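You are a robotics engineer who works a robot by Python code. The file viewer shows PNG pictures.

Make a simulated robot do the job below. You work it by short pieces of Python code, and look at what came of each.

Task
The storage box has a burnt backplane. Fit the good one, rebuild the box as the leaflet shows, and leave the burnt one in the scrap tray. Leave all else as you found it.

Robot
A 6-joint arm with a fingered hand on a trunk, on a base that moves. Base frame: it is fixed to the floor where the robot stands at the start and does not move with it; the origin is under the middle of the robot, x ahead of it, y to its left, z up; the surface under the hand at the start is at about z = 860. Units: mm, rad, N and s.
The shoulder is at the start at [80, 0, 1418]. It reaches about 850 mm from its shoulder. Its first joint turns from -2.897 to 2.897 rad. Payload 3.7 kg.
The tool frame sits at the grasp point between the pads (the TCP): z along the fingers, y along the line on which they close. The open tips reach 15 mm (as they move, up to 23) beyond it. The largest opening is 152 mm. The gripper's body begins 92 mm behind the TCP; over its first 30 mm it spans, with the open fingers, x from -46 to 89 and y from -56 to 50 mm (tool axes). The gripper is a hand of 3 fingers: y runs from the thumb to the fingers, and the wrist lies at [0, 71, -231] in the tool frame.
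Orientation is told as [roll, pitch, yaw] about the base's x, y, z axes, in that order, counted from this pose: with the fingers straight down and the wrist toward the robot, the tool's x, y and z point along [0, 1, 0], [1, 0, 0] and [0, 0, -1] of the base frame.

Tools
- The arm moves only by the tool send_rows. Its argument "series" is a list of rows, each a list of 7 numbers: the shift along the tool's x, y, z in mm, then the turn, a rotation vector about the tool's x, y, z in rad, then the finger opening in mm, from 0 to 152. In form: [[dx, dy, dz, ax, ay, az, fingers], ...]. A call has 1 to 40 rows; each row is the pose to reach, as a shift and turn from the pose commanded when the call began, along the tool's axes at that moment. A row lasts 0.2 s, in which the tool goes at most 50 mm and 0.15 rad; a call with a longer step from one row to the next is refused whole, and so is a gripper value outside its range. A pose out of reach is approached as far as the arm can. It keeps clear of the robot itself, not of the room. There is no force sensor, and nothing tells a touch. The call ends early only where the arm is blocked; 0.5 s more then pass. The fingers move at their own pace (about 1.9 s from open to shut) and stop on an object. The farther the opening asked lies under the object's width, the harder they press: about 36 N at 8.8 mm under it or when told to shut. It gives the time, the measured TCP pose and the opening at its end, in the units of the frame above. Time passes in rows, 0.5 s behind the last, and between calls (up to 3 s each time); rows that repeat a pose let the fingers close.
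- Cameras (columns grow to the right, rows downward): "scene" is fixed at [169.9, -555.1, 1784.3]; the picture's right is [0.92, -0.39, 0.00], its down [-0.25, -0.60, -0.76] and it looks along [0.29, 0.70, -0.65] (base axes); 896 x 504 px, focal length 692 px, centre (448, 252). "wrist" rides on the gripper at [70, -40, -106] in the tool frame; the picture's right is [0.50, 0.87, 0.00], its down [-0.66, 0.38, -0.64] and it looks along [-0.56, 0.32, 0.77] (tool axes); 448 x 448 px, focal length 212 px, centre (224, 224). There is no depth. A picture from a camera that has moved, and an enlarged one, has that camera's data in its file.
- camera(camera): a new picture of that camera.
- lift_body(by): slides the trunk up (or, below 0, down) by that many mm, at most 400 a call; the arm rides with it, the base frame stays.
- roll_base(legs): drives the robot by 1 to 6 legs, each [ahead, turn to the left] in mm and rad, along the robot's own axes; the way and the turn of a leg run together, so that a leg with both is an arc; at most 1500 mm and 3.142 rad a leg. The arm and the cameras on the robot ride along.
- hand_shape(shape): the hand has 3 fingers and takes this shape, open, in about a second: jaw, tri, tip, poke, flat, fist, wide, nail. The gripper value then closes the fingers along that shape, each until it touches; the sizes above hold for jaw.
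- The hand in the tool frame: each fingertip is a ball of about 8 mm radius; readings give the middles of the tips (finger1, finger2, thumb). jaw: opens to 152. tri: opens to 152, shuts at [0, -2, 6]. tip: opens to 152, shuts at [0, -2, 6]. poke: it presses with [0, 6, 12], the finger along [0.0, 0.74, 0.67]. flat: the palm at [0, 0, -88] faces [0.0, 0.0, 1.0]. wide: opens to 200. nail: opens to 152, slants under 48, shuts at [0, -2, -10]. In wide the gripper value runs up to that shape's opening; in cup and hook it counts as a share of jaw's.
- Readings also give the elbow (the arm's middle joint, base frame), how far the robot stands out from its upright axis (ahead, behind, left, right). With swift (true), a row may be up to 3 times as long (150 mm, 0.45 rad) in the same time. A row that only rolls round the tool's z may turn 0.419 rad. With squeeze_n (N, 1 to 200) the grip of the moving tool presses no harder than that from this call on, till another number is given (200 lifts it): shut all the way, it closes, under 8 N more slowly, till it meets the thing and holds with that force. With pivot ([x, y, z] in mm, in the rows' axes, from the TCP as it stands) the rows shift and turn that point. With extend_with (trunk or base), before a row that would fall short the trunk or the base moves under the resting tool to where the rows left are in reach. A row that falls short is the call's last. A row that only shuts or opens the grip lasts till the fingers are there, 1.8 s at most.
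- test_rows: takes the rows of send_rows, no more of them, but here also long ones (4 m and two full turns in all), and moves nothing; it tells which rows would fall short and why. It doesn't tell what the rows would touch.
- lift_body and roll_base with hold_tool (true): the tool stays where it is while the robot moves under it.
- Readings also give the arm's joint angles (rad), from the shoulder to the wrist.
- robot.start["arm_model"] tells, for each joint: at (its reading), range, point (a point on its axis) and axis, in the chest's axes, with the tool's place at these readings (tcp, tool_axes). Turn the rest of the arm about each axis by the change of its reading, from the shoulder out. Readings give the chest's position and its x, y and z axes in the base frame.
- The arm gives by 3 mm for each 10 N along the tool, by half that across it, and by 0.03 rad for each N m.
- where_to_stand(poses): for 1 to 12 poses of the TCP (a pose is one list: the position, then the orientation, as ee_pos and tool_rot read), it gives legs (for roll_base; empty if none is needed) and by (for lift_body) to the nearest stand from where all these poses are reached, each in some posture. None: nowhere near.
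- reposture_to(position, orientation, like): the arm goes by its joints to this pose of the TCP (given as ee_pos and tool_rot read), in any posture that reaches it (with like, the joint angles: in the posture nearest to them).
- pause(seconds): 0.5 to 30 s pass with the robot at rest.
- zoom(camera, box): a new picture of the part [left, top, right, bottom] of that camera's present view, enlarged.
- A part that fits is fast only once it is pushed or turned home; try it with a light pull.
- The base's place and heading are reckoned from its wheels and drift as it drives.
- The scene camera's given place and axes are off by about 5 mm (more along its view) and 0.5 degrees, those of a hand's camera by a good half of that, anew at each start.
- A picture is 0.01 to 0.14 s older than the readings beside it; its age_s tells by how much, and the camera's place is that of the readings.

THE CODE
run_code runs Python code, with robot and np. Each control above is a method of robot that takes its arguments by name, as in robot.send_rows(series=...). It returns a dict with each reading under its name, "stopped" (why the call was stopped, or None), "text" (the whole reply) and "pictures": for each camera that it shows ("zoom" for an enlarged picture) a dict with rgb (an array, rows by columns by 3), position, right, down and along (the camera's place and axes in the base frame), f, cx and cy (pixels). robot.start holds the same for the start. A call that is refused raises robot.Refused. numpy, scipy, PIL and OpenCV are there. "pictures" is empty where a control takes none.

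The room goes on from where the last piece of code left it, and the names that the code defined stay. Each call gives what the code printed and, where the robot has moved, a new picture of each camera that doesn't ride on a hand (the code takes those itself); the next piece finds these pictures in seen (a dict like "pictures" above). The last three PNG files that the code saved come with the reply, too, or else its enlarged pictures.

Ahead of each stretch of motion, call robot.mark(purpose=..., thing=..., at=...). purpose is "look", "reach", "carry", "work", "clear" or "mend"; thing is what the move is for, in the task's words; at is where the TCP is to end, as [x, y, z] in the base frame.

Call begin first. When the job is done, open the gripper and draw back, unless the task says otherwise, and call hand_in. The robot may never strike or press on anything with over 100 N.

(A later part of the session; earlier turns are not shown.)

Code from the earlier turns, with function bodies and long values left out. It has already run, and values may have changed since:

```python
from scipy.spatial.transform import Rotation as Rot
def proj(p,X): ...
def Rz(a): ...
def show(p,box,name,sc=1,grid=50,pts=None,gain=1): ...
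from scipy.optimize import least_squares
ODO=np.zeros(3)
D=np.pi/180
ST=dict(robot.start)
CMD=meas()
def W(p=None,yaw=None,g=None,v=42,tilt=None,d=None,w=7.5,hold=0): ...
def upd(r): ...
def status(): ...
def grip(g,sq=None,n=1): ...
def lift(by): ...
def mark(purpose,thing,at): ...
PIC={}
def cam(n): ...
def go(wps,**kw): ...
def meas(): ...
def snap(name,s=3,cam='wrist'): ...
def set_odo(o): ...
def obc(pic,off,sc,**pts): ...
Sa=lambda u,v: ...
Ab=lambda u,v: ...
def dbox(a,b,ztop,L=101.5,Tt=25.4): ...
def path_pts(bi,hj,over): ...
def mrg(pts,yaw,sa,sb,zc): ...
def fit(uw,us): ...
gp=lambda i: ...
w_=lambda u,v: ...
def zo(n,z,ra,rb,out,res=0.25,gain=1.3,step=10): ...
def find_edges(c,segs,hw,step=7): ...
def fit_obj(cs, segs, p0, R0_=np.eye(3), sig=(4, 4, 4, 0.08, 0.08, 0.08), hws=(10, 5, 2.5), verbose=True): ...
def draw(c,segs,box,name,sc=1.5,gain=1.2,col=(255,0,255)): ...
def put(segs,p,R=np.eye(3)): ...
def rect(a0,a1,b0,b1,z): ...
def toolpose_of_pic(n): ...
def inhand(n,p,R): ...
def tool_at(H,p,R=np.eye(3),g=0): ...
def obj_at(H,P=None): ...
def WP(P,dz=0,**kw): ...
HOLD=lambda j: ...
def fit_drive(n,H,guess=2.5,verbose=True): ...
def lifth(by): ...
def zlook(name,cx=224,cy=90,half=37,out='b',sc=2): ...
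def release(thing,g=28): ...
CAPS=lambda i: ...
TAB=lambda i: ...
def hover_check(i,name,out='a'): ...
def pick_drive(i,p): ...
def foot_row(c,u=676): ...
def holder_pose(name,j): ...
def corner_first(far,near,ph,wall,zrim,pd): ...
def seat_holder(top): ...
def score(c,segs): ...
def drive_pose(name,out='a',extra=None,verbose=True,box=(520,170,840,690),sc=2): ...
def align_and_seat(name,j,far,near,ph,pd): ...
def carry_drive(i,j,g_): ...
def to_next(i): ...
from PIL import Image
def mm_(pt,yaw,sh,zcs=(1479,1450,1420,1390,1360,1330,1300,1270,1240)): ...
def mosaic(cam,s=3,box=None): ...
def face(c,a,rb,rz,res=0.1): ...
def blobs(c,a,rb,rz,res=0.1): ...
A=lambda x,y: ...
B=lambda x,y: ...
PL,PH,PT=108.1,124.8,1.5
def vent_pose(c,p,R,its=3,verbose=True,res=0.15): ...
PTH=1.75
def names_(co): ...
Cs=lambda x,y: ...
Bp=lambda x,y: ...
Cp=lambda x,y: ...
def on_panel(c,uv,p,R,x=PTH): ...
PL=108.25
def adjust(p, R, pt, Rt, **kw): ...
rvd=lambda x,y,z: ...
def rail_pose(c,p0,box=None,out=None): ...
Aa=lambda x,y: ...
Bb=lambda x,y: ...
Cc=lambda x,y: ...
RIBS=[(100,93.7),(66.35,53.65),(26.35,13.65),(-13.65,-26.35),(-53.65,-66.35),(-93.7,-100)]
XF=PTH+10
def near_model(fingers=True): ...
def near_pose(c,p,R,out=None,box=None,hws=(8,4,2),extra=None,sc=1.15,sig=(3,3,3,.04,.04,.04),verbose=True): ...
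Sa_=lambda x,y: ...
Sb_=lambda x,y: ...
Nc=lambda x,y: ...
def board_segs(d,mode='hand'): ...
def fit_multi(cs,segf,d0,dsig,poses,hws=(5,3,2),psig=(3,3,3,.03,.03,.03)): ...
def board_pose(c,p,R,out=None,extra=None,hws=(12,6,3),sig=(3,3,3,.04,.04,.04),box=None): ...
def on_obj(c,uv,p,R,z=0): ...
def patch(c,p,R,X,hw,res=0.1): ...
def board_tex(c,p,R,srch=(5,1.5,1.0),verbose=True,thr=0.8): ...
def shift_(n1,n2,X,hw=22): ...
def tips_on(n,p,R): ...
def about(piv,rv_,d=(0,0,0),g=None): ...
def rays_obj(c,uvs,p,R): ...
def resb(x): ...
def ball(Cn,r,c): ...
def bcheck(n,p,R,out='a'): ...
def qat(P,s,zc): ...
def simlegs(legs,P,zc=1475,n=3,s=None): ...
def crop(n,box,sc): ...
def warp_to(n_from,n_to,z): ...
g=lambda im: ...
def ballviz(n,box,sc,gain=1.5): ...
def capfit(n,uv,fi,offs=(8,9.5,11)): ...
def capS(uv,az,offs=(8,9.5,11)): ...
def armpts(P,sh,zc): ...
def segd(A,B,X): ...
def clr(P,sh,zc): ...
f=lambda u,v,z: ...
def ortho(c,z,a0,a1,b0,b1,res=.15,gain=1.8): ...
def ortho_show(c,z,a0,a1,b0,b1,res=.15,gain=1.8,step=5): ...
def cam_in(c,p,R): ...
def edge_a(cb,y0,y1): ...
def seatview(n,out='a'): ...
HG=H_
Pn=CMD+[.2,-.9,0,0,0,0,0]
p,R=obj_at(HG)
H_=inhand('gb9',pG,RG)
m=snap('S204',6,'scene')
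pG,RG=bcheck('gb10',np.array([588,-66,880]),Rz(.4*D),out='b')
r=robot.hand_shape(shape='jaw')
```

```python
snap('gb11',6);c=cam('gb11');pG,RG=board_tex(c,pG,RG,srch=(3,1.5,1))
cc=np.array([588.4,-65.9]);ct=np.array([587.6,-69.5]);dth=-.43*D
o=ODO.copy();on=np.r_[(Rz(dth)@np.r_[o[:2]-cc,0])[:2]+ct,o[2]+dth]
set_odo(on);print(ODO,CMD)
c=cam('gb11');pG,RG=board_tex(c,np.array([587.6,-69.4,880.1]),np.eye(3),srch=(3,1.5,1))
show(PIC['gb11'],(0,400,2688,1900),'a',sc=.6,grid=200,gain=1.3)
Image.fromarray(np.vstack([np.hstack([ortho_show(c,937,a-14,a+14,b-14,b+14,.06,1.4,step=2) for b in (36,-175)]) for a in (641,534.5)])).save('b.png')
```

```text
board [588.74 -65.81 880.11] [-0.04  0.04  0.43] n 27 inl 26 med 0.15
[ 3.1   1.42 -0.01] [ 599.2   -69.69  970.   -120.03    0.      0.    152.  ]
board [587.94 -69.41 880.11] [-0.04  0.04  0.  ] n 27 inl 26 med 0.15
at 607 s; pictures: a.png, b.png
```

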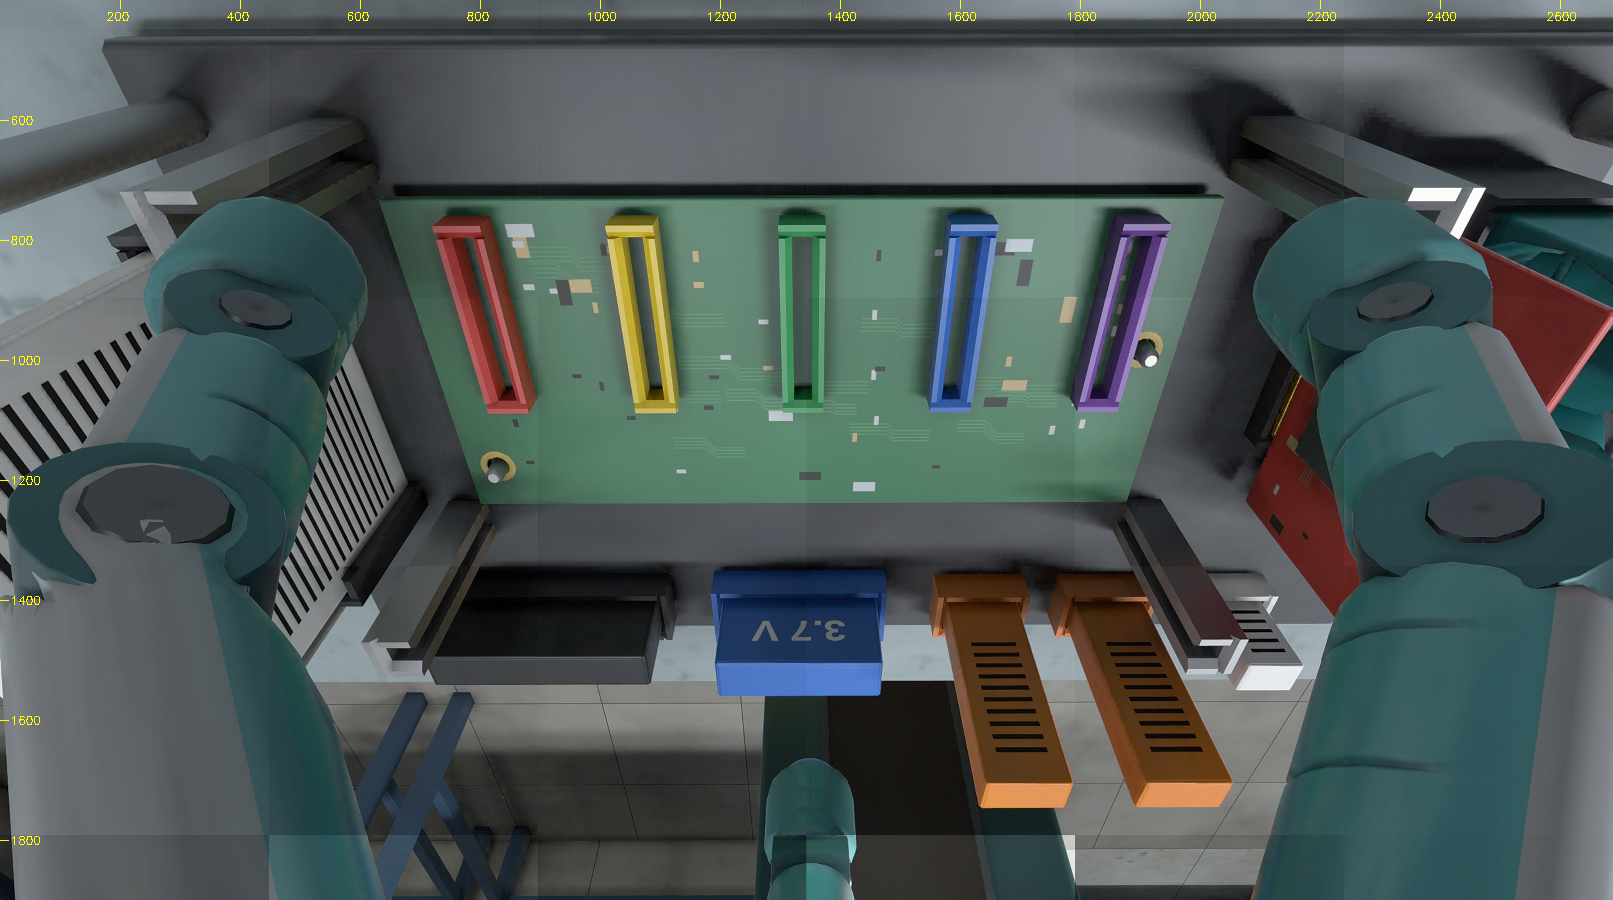

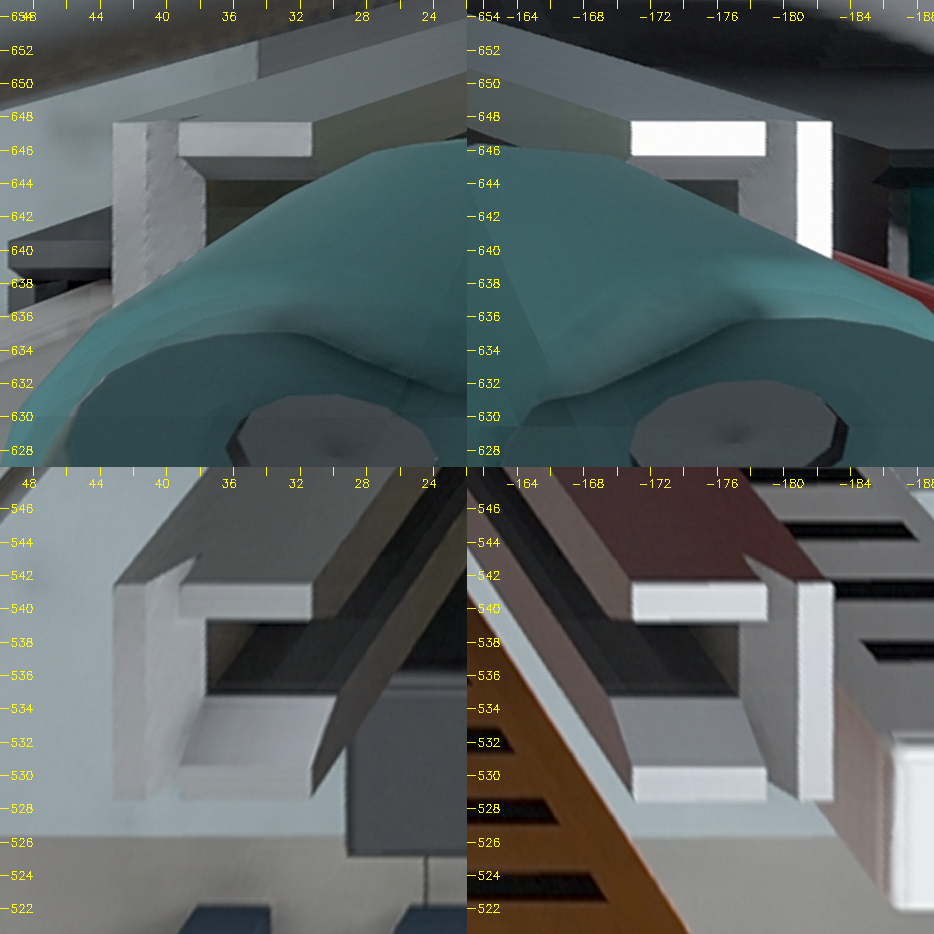

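```python
BREF=np.array([587.94,-69.41,880.11])
mark('reach','near side panel',[733,331,977])
go([W([610,-65,1060],g=110,v=36),W([650,30,1092],g=70,v=42),W([734,330,1095],yaw=-120,g=31,v=42)],smooth=2)
lift(-80)
snap('q0',6);c=cam('q0')
show(PIC['q0'],(0,0,2688,2000),'a',sc=.55,grid=200,gain=1.3)
pn,Rn=near_pose(c,np.array([729.2,310.8,865]),np.eye(3),out='b')
p2,R2=near_pose(cam('n2'),np.array([534.6,-70,953.5]),np.eye(3));print('old in-hand',inhand('n2',p2,R2)[0],toolpose_of_pic('n2')[0]-p2)
```

```text
rows 15 min margin 0.15 at row 3 [ 615.99  -49.71 1060.62 -120.03] q [0.24, 0.1, 0.0, 2.21, 0.62, -1.86, 2.41] max dq 0.21
t 610.1 stop None meas [ 735.04  328.11 1095.9  -120.07   -0.22    0.11   30.1 ] err [ 1.04 -1.89  0.9  -0.07 -0.22  0.11] trunk 1476.3 q [-0.517, 0.915, 0.0, 0.908, 0.208, -1.159, 2.824] tips [[21.5, 11.9, 6.1], [-19.5, 11.2, 5.9], [-0.7, -24.1, 6.2]]
t 611.5 stop None meas [ 733.69  328.09 1015.   -120.08   -0.09    0.     30.6 ] err [-0.31 -1.91 -0.   -0.08 -0.09  0.  ] trunk 1395.7 q [-0.517, 0.911, 0.0, 0.913, 0.208, -1.157, 2.824] tips [[21.5, 11.9, 6.1], [-19.5, 11.2, 5.9], [-0.7, -24.1, 6.2]]
fit [726.87 310.75 864.89] rot [0.03 1.37 0.03] n 313 inl 0.79 med 0.23
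fit [533.05 -72.26 953.7 ] rot [-0.14  1.44  0.2 ] n 299 inl 0.95 med 0.23
old in-hand [  6.97  20.32 112.63] [  4.24  20.68 112.7 ]
at 612 s; pictures: scene, a.png, b.png
```

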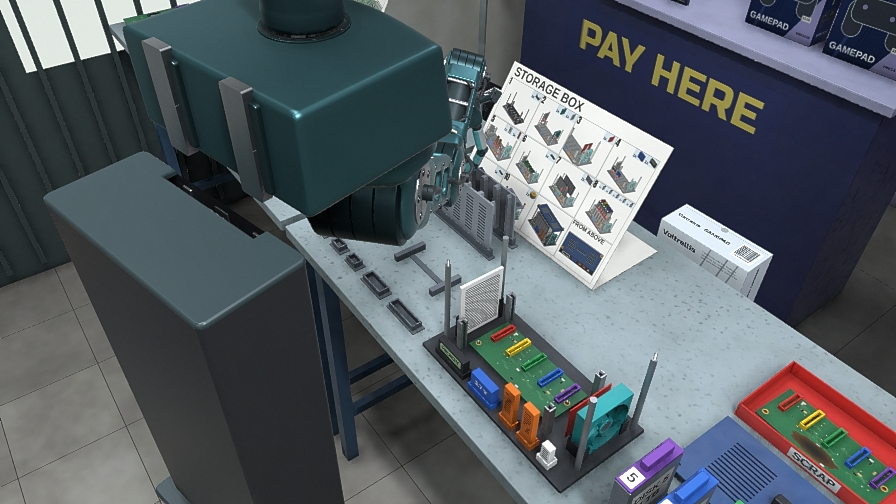

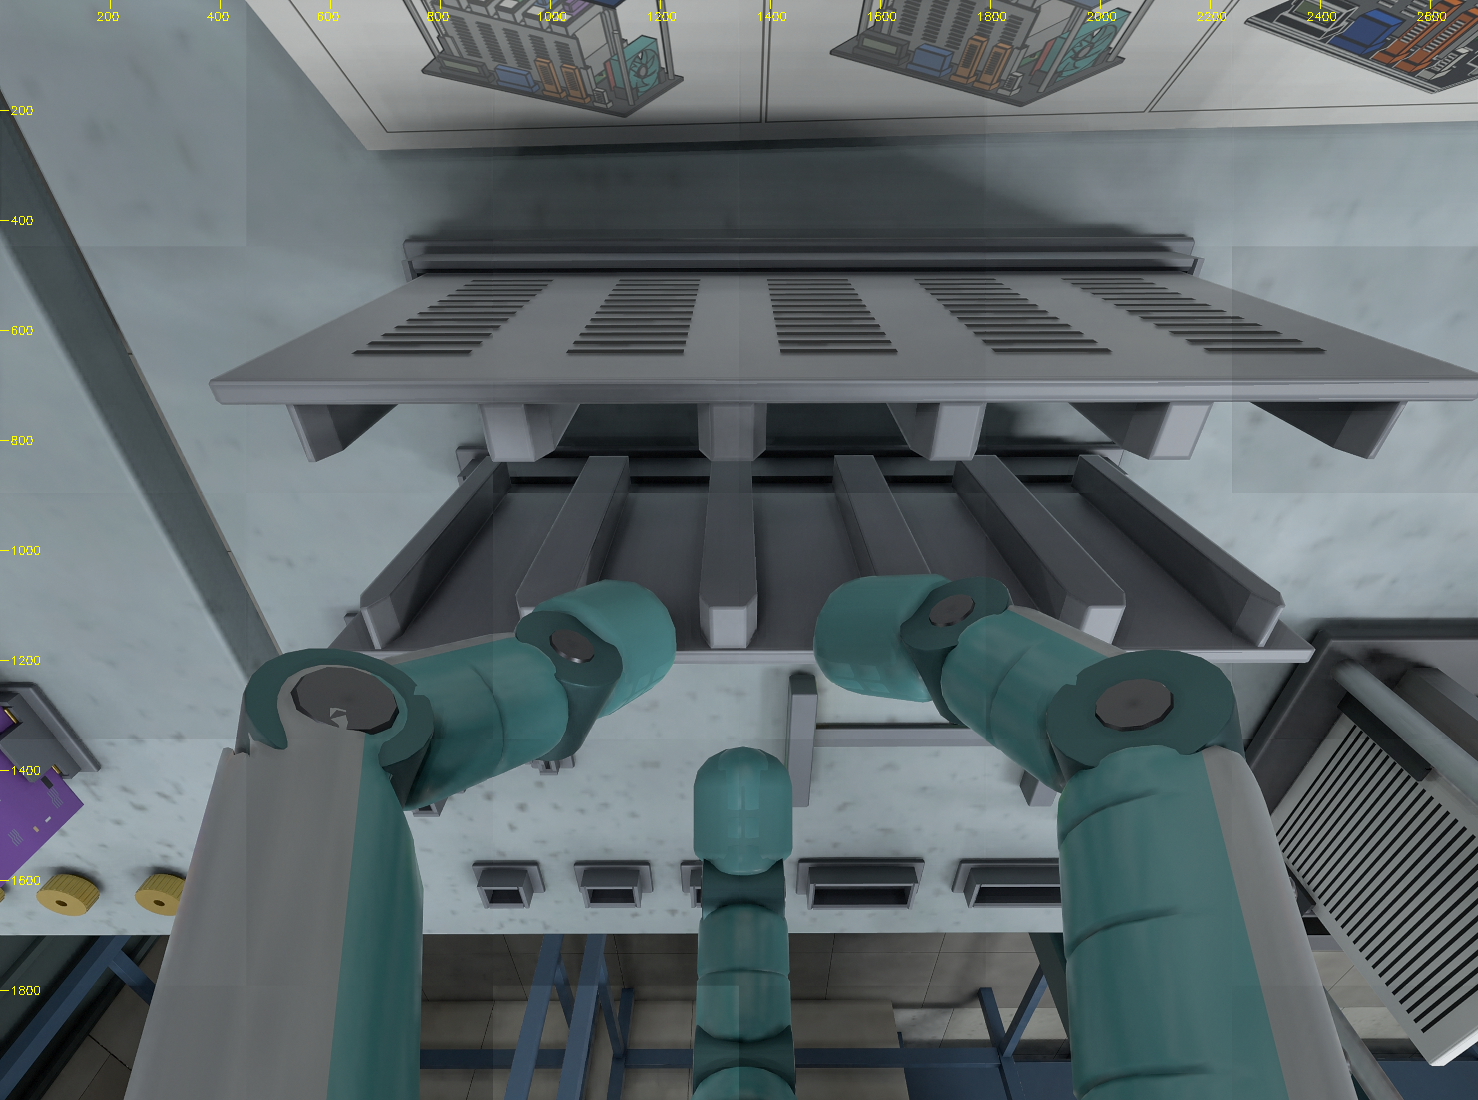

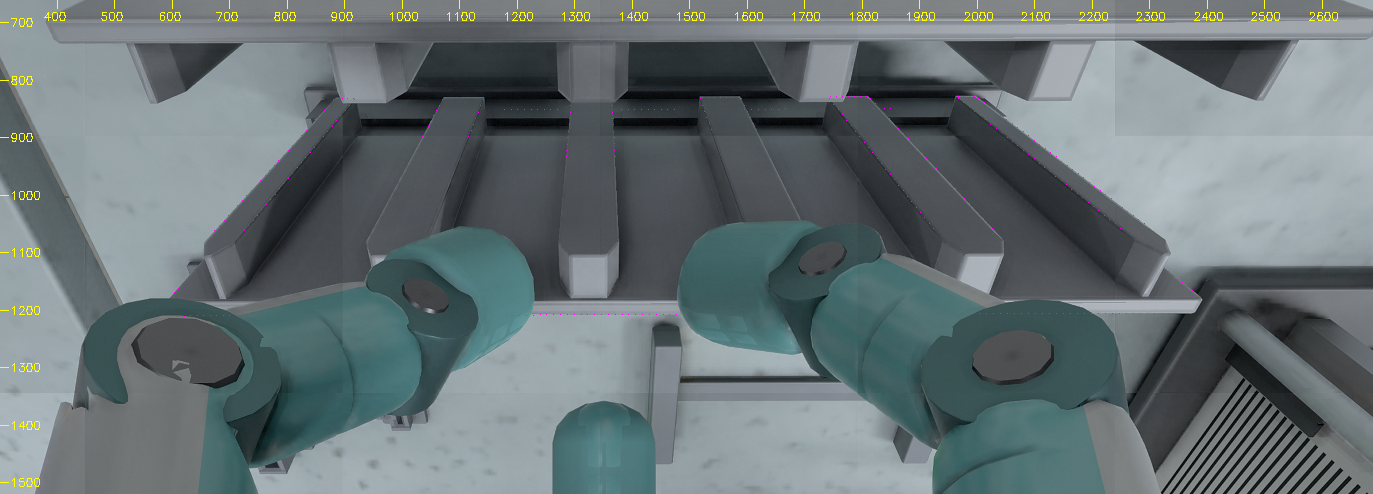

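```python
go([W([733.8,332.4,1004],v=8),W([733.6,332.4,985],v=10),W([731.8,332.2,976.8],v=5)],smooth=1.2)
grip(0,26)
rr=np.linalg.norm(np.array(ST['fingertips'])[:,:2],axis=1);print(rr);assert rr.min()>6 and rr.max()<18
mark('carry','near side panel',[537,-50,985])
go([W(hold=1),WP(CMD,6,v=3)],smooth=.6)
lift(80)
snap('q1',6);c=cam('q1')
pn,Rn=near_pose(c,meas()[:3]-[4.2,20.5,112.5],rvd(0,1.4,0),out='a');HN=inhand('q1',pn,Rn);print(HN[0],toolpose_of_pic('q1')[0]-pn)
```

```text
rows 7 min margin 0.18 at row 0 [ 733.95  330.62 1012.16 -120.  ] q [-0.52, 0.92, 0.0, 0.89, 0.21, -1.14, 2.82] max dq 0.03
t 613.1 stop None meas [ 731.4   329.62  976.46 -120.12   -0.16    0.08   30.6 ] err [-0.4  -2.58 -0.34 -0.12 -0.16  0.08] trunk 1395.8 q [-0.522, 0.897, 0.0, 0.796, 0.218, -1.03, 2.8] tips [[21.5, 11.9, 6.1], [-19.5, 11.2, 5.9], [-0.7, -24.1, 6.2]]
t 615.2 stop None meas [ 731.82  330.22  976.05 -120.02   -0.14    0.09   12.  ] err [ 0.02 -1.98 -0.75 -0.02 -0.14  0.09] trunk 1395.8 q [-0.522, 0.897, 0.0, 0.796, 0.22, -1.03, 2.798] tips [[11.8, 7.0, 4.8], [-7.9, 4.0, 5.1], [-0.1, -13.1, 5.1]]
[13.72  8.85 13.1 ]
rows 4 min margin 0.20 at row 3 [ 731.8  332.2  982.8 -120. ] q [-0.52, 0.91, 0.0, 0.8, 0.22, -1.04, 2.8] max dq 0.01
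t 616.5 stop None meas [ 730.77  329.68  983.32 -120.01   -0.17    0.1    12.1 ] err [-1.03 -2.52  0.52 -0.01 -0.17  0.1 ] trunk 1395.8 q [-0.522, 0.894, 0.0, 0.827, 0.216, -1.058, 2.805] tips [[11.8, 7.0, 4.8], [-7.9, 4.0, 5.1], [-0.1, -13.1, 5.1]]
t 618.1 stop None meas [ 732.41  330.28 1064.   -120.08   -0.09    0.05   12.  ] err [ 0.61 -1.92  1.2  -0.08 -0.09  0.05] trunk 1474.7 q [-0.522, 0.894, 0.0, 0.838, 0.215, -1.066, 2.808] tips [[11.8, 7.0, 4.8], [-7.9, 4.0, 5.1], [-0.1, -13.1, 5.1]]
fit [727.49 311.59 950.88] rot [ 0.7   1.83 -0.14] n 390 inl 0.56 med 0.80
[  5.12  18.16 112.9 ] [  4.95  18.52 112.85]
at 618 s; pictures: scene, a.png
```

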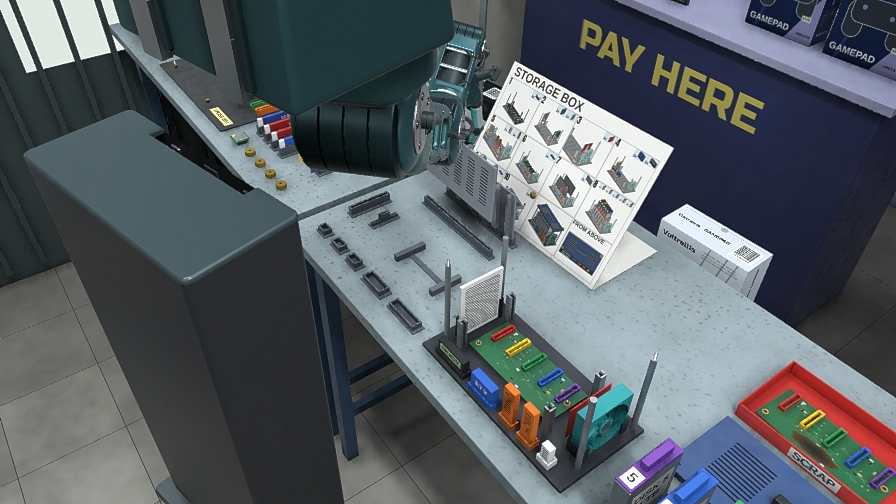

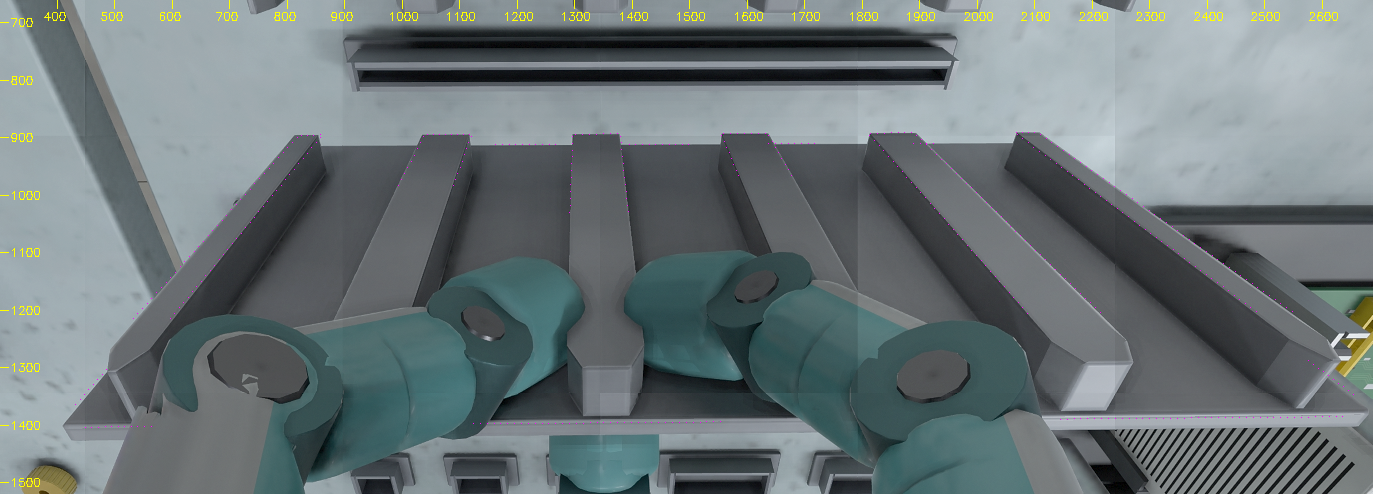

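```python
def near_best(n,p,R,out='a'):
    c=cam(n);res=[]
    sgs=[[(XF,y1-.7,20.3),(XF,y0+.7,20.3)] for y1,y0 in RIBS]+[[(XF,y,22),(XF,y,60)] for r_ in RIBS for y in r_]+[[(-PTH,PL-1,PH-.3),(-PTH,PL-12,PH-.3)],[(-PTH,-PL+1,PH-.3),(-PTH,-PL+50,PH-.3)],[(-PTH,0,PH-.3),(-PTH,42,PH-.3)],[(PTH,50,0),(PTH,32,0)],[(PTH,10,0),(PTH,-8,0)]]
    for dz,dx in ((0,0),(-.8,0),(.8,0),(0,-.7),(0,.7)):
        p_,R_=near_pose(c,p+[dx,0,dz],R,hws=(5,2.5,1.5),verbose=False);res.append((score(c,put(np.array(sgs),p_,R_)),p_,R_))
    s,p_,R_=max(res,key=lambda r:r[0]);print([round(r[0]) for r in res])
    return near_pose(c,p_,R_,out=out,hws=(2,1.5))
pn,Rn=near_best('q1',pn,Rn);HN=inhand('q1',pn,Rn);print(HN[0],toolpose_of_pic('q1')[0]-pn)
Ph=tool_at(HN,[535,-69.85,943],np.eye(3),0);print(Ph)
Ps=go([W([728,250,1066],v=30),W([715,-20,1064],v=36),W([690,-49.5,1062],v=25),WP(Ph,5,v=30),WP(Ph,0,v=6)],dry=True,smooth=2)
```

```text
[167, 167, 176, 175, 165]
fit [727.42 311.87 950.8 ] rot [ 1.02  1.85 -0.22] n 391 inl 0.65 med 0.44
[  4.91  17.95 112.98] [  5.02  18.24 112.93]
[ 536.29  -49.6  1055.69 -119.81   -1.13   -1.72    0.  ]
rows 20 min margin 0.09 at row 18 [ 536.61  -49.6  1057.2  -119.81] q [0.22, -0.14, 0.0, 2.47, 0.6, -1.86, 2.4] max dq 0.15
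every row is in reach
fingertips at the last pose, as now bent (base frame): [[538.0, 70.0, 1051.0], [521.0, 78.0, 1050.0], [533.0, 92.0, 1050.0]]
at 618 s; pictures: scene, a.png
```

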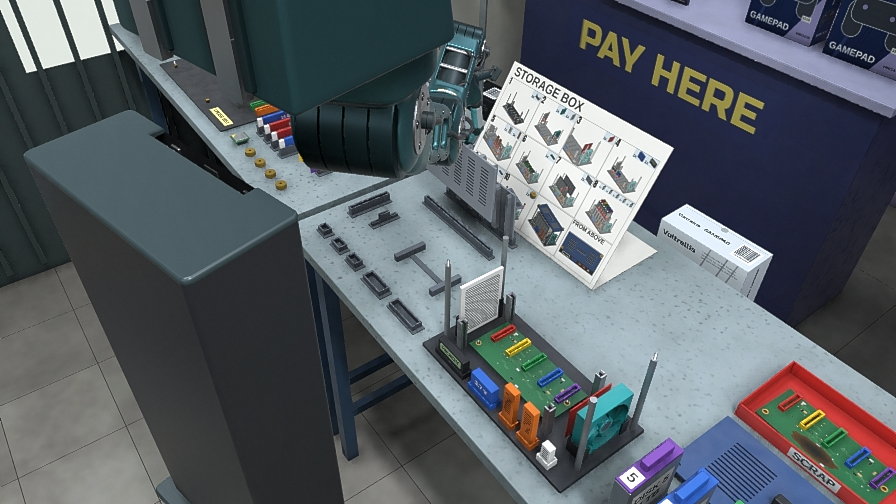

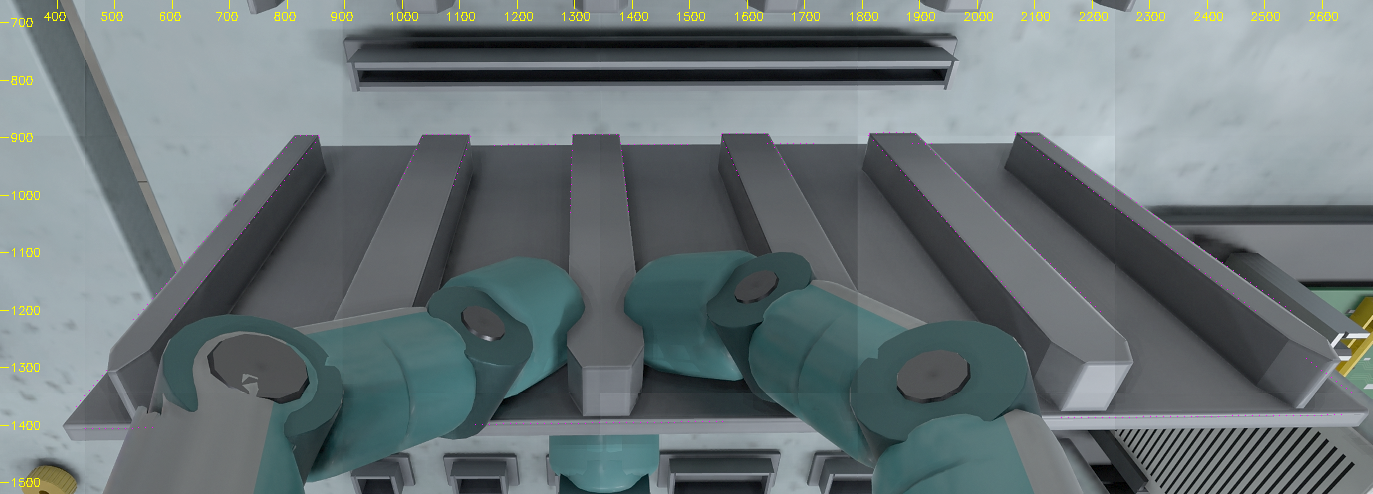

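```python
c=cam('q1');print(RIBS,XF)
def px(u,v): return np.array([300+u/.575,660+v/.575])
obs=[((-PTH,PL,PH),px(69,440)),((-PTH,-PL,PH),px(1362,425)),((XF,RIBS[2][0],20.3),px(572,134)),((XF,RIBS[2][1],20.3),px(620,134)),((XF,RIBS[0][0],20.3),px(294,135)),((XF,RIBS[5][1],20.3),px(1041,132)),((PTH,0,0),px(675,144))]
def pnp(c,obs,p,R):
    X=np.array([o[0] for o in obs],float);Uv=np.array([o[1] for o in obs])
    s=least_squares(lambda x:(proj(c,X@(Rot.from_rotvec(x[3:]).as_matrix()@R).T+p+x[:3])-Uv).ravel(),np.zeros(6),x_scale=[1,1,1,.01,.01,.01])
    R2=Rot.from_rotvec(s.x[3:]).as_matrix()@R;print('pnp',p+s.x[:3],Rot.from_matrix(R2).as_rotvec()/D,s.fun.round(1));return p+s.x[:3],R2
p,R=pnp(c,obs[:6],pn,Rn)
pn,Rn=near_pose(c,p,R,out='a',hws=(3,2,1.5));HN=inhand('q1',pn,Rn);print(HN[0],toolpose_of_pic('q1')[0]-pn)
```

```text
[(100, 93.7), (66.35, 53.65), (26.35, 13.65), (-13.65, -26.35), (-53.65, -66.35), (-93.7, -100)] 11.75
pnp [728.65 311.94 953.42] [ 1.08  1.42 -0.26] [ 0.3 -0.3 -0.2 -0.2  0.3  0.2 -0.3 -0.2 -1.1  0.4  0.8  0.4]
fit [728.46 311.86 953.29] rot [ 1.04  1.17 -0.27] n 413 inl 0.85 med 0.26
[  5.81  17.46 110.49] [  3.98  18.25 110.44]
at 618 s; pictures: a.png
```

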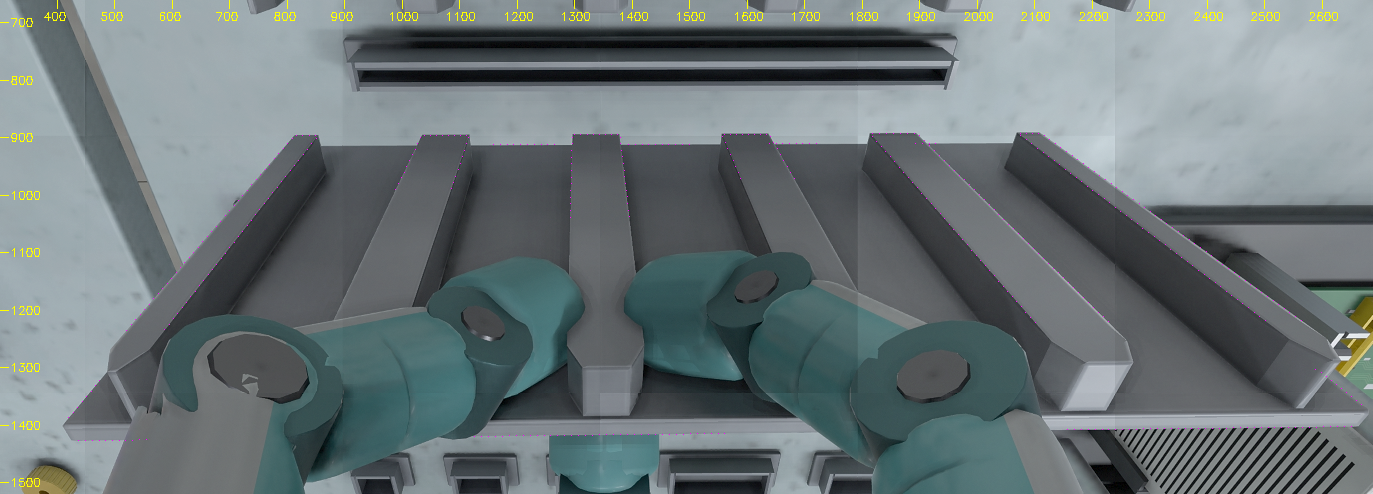

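```python
Ph=tool_at(HN,[535,-69.85,942.5],np.eye(3),0);print(Ph)
mark('carry','near side panel',Ph[:3]-[0,0,69])
go([W([728,250,1066],v=30),W([715,-20,1064],v=36),W([690,-49.5,1062],tilt=Ph[4:6],v=25),WP(Ph,7,v=28),WP(Ph,0,v=5)],smooth=2)
snap('q2',6);c=cam('q2');p,R=obj_at(HN)
def chan_segs(xm):
    sg=[]
    for s in (1,-1):
        y0=-.44;Y=lambda y:y0+s*y
        for t in (1,-1): sg+=[[(xm+t*6.5,Y(101.6),56.9),(xm+t*6.5,Y(108.6),56.9)],[(xm+t*4.4,Y(101.6),56.9),(xm+t*4.4,Y(108.6),56.9)]]
        sg+=[[(xm-6,Y(113.1),56.9),(xm+6,Y(113.1),56.9)],[(xm-6,Y(111.05),56.9),(xm+6,Y(111.05),56.9)]]
    return np.array(sg,float)
pG,RG=board_tex(c,BREF,np.eye(3),srch=(4,2,1))
pn,Rn=near_pose(c,p,R,out='a',hws=(4,2,1.5),extra=put(chan_segs(-52.95),pG,RG),box=(300,700,2688,1500),sc=1.3)
print('rel to seat',RG.T@(pn-pG)-[-52.95,-.44,56.9],Rot.from_matrix(RG.T@Rn).as_rotvec()/D)
m=snap('S205',6,'scene');show(m,(2600,1600,3600,2600),'b',sc=1.1,grid=100,gain=1.3)
```

```text
[ 536.64  -49.59 1052.65 -119.77   -1.16   -1.03    0.  ]
rows 21 min margin 0.11 at row 18 [ 539.28  -49.58 1057.14 -119.78] q [0.22, -0.12, 0.0, 2.46, 0.6, -1.87, 2.41] max dq 0.15
t 623.5 stop None meas [ 536.56  -52.03 1052.52 -120.04   -1.27   -0.93   11.9 ] err [-0.08 -2.44 -0.14 -0.27 -0.12  0.1 ] trunk 1474.7 q [0.23, -0.136, 0.0, 2.456, 0.597, -1.857, 2.396] tips [[11.8, 7.0, 4.8], [-6.7, 3.5, 4.9], [-0.1, -13.1, 5.1]]
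board [588.06 -69.   880.65] [-0.1  -0.23  0.04] n 25 inl 25 med 0.14
fit [535.46 -71.64 942.18] rot [ 0.43 -0.32 -0.1 ] n 414 inl 0.93 med 0.23
rel to seat [ 0.6  -2.26  4.84] [ 0.53 -0.09 -0.15]
at 624 s; pictures: scene, a.png, b.png
```

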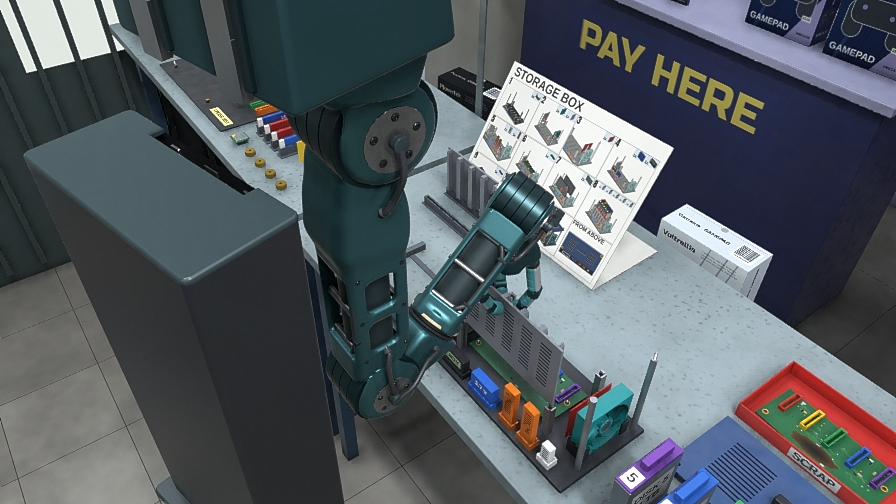

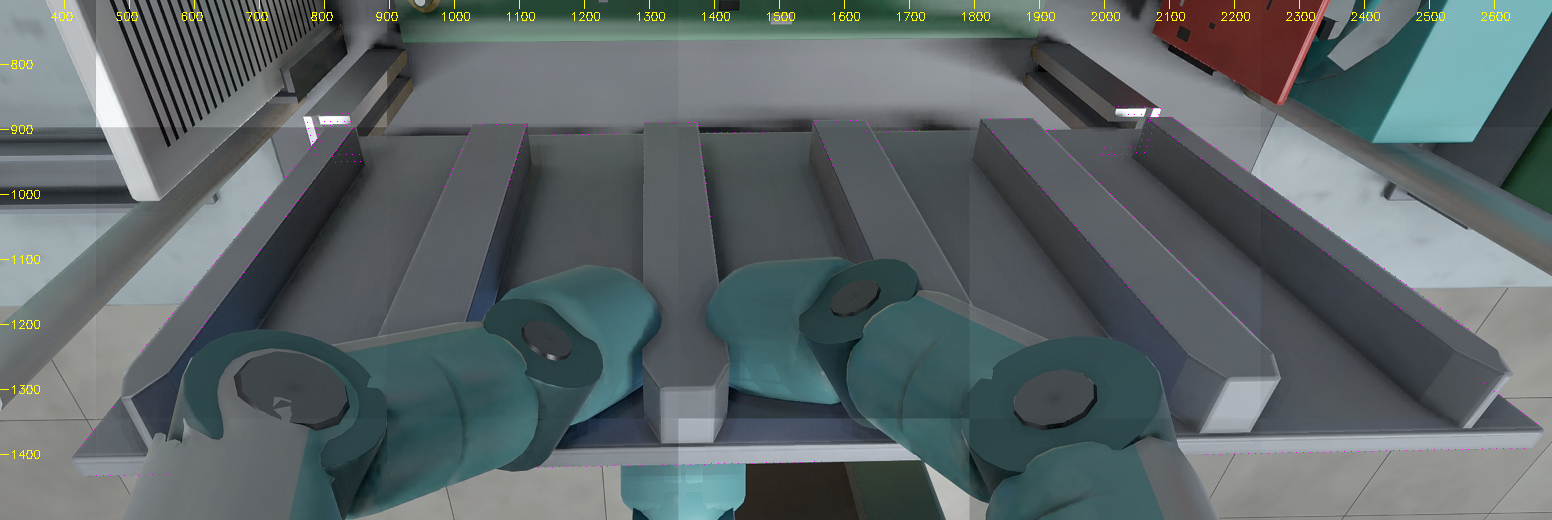

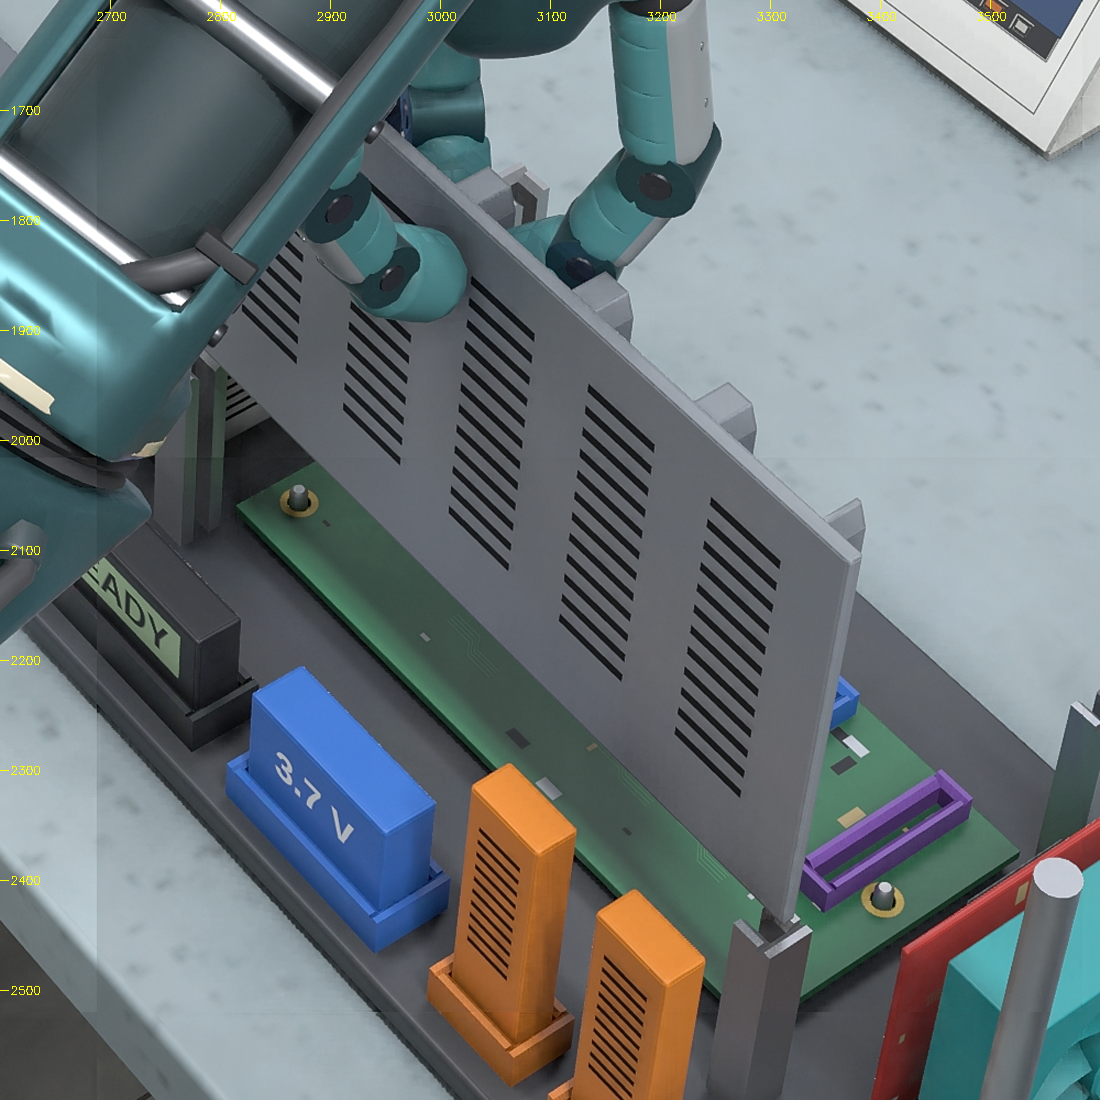

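```python
HN=inhand('q2',pn,Rn)
def seat_target(pG,RG,xm,h): return pG+RG@[xm,-.44,h-880.1]
Pn=adjust(pn,Rn,seat_target(pG,RG,-52.95,940),Rz(.04*D));print(Pn)
go([WP(Pn,0,v=2),WP(Pn,-15,v=3)],smooth=.8)
def ncheck(n,out='a'):
    global pn,Rn,pG,RG
    snap(n,6);c=cam(n);p,R=obj_at(HN);pG,RG=board_tex(c,BREF,np.eye(3),srch=(4,2,1))
    pn,Rn=near_pose(c,p,R,out=out,hws=(4,2,1.5),extra=put(chan_segs(-52.95),pG,RG),box=(300,700,2688,1500),sc=1.3)
    print('rel to seat',RG.T@(pn-pG)-[-52.95,-.44,-6.8],Rot.from_matrix(RG.T@Rn).as_rotvec()/D,'in hand',inhand(n,pn,Rn)[0],HN[0])
ncheck('q3')
```

```text
[ 536.61  -46.5  1050.63 -119.62   -1.58   -0.72    0.  ]
rows 8 min margin 0.11 at row 0 [ 536.63  -48.63 1052.03 -119.73] q [0.21, -0.14, 0.0, 2.45, 0.59, -1.85, 2.4] max dq 0.01
t 625.6 stop None meas [ 536.07  -49.53 1036.59 -119.58   -1.56   -0.61   12.  ] err [-0.54 -3.03  0.96  0.04  0.03  0.11] trunk 1474.7 q [0.213, -0.162, 0.0, 2.41, 0.578, -1.799, 2.361] tips [[11.8, 7.0, 4.8], [-6.7, 3.5, 4.9], [-0.1, -13.1, 5.1]]
board [588.24 -68.45 880.51] [ 0.07 -0.12  0.  ] n 26 inl 26 med 0.10
fit [534.35 -69.34 926.05] rot [0.13 0.2  0.24] n 412 inl 0.85 med 0.25
rel to seat [-0.84 -0.4  52.45] [0.07 0.32 0.24] in hand [  6.    16.39 110.75] [  6.32  16.17 110.8 ]
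at 626 s; pictures: scene, a.png
```

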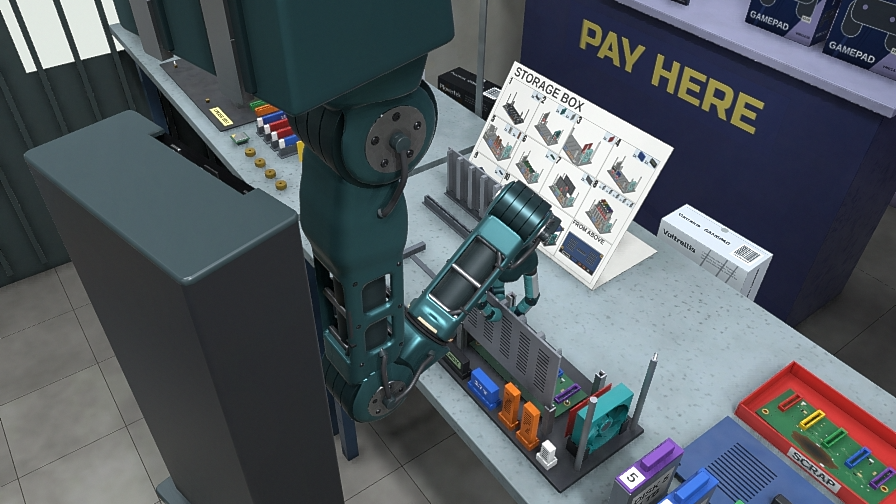

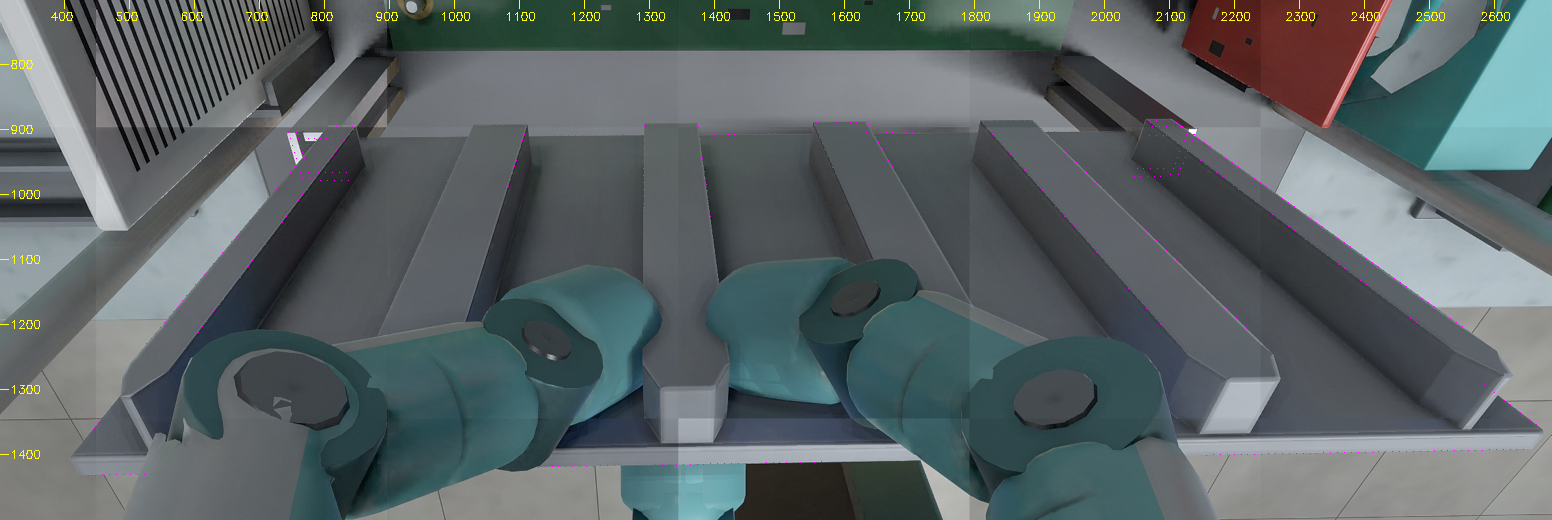

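```python
HN=inhand('q3',pn,Rn)
Pn=CMD+[.4,.4,0,-.15,0,0,0]
go([WP(Pn,-14,v=4),WP(Pn,-47,v=9),WP(Pn,-55,v=3)],smooth=1.2)
ncheck('q4')
m=snap('S206',6,'scene');show(m,(2600,1700,3600,2700),'b',sc=1.1,grid=100,gain=1.3)
```

```text
rows 12 min margin 0.16 at row 0 [ 536.65  -46.46 1034.09 -119.64] q [0.2, -0.17, 0.0, 2.4, 0.57, -1.78, 2.36] max dq 0.03
t 628.5 stop None meas [ 536.46  -47.9   983.26 -119.65   -1.57   -0.91   13.  ] err [-0.55 -1.8   2.63  0.12  0.01 -0.19] trunk 1473.8 q [0.208, -0.234, 0.0, 2.25, 0.559, -1.597, 2.238] tips [[11.0, 5.9, 5.2], [-6.7, 3.5, 4.9], [-0.1, -13.1, 5.1]]
board [587.49 -68.71 880.29] [ 0.04 -0.04 -0.07] n 32 inl 31 med 0.16
fit [533.13 -68.2  873.51] rot [ 0.01  1.03 -0.06] n 408 inl 0.88 med 0.24
rel to seat [-1.41  0.88  0.05] [-0.03  1.08  0.  ] in hand [  4.34  17.52 110.18] [  6.    16.39 110.75]
at 629 s; pictures: scene, a.png, b.png
```

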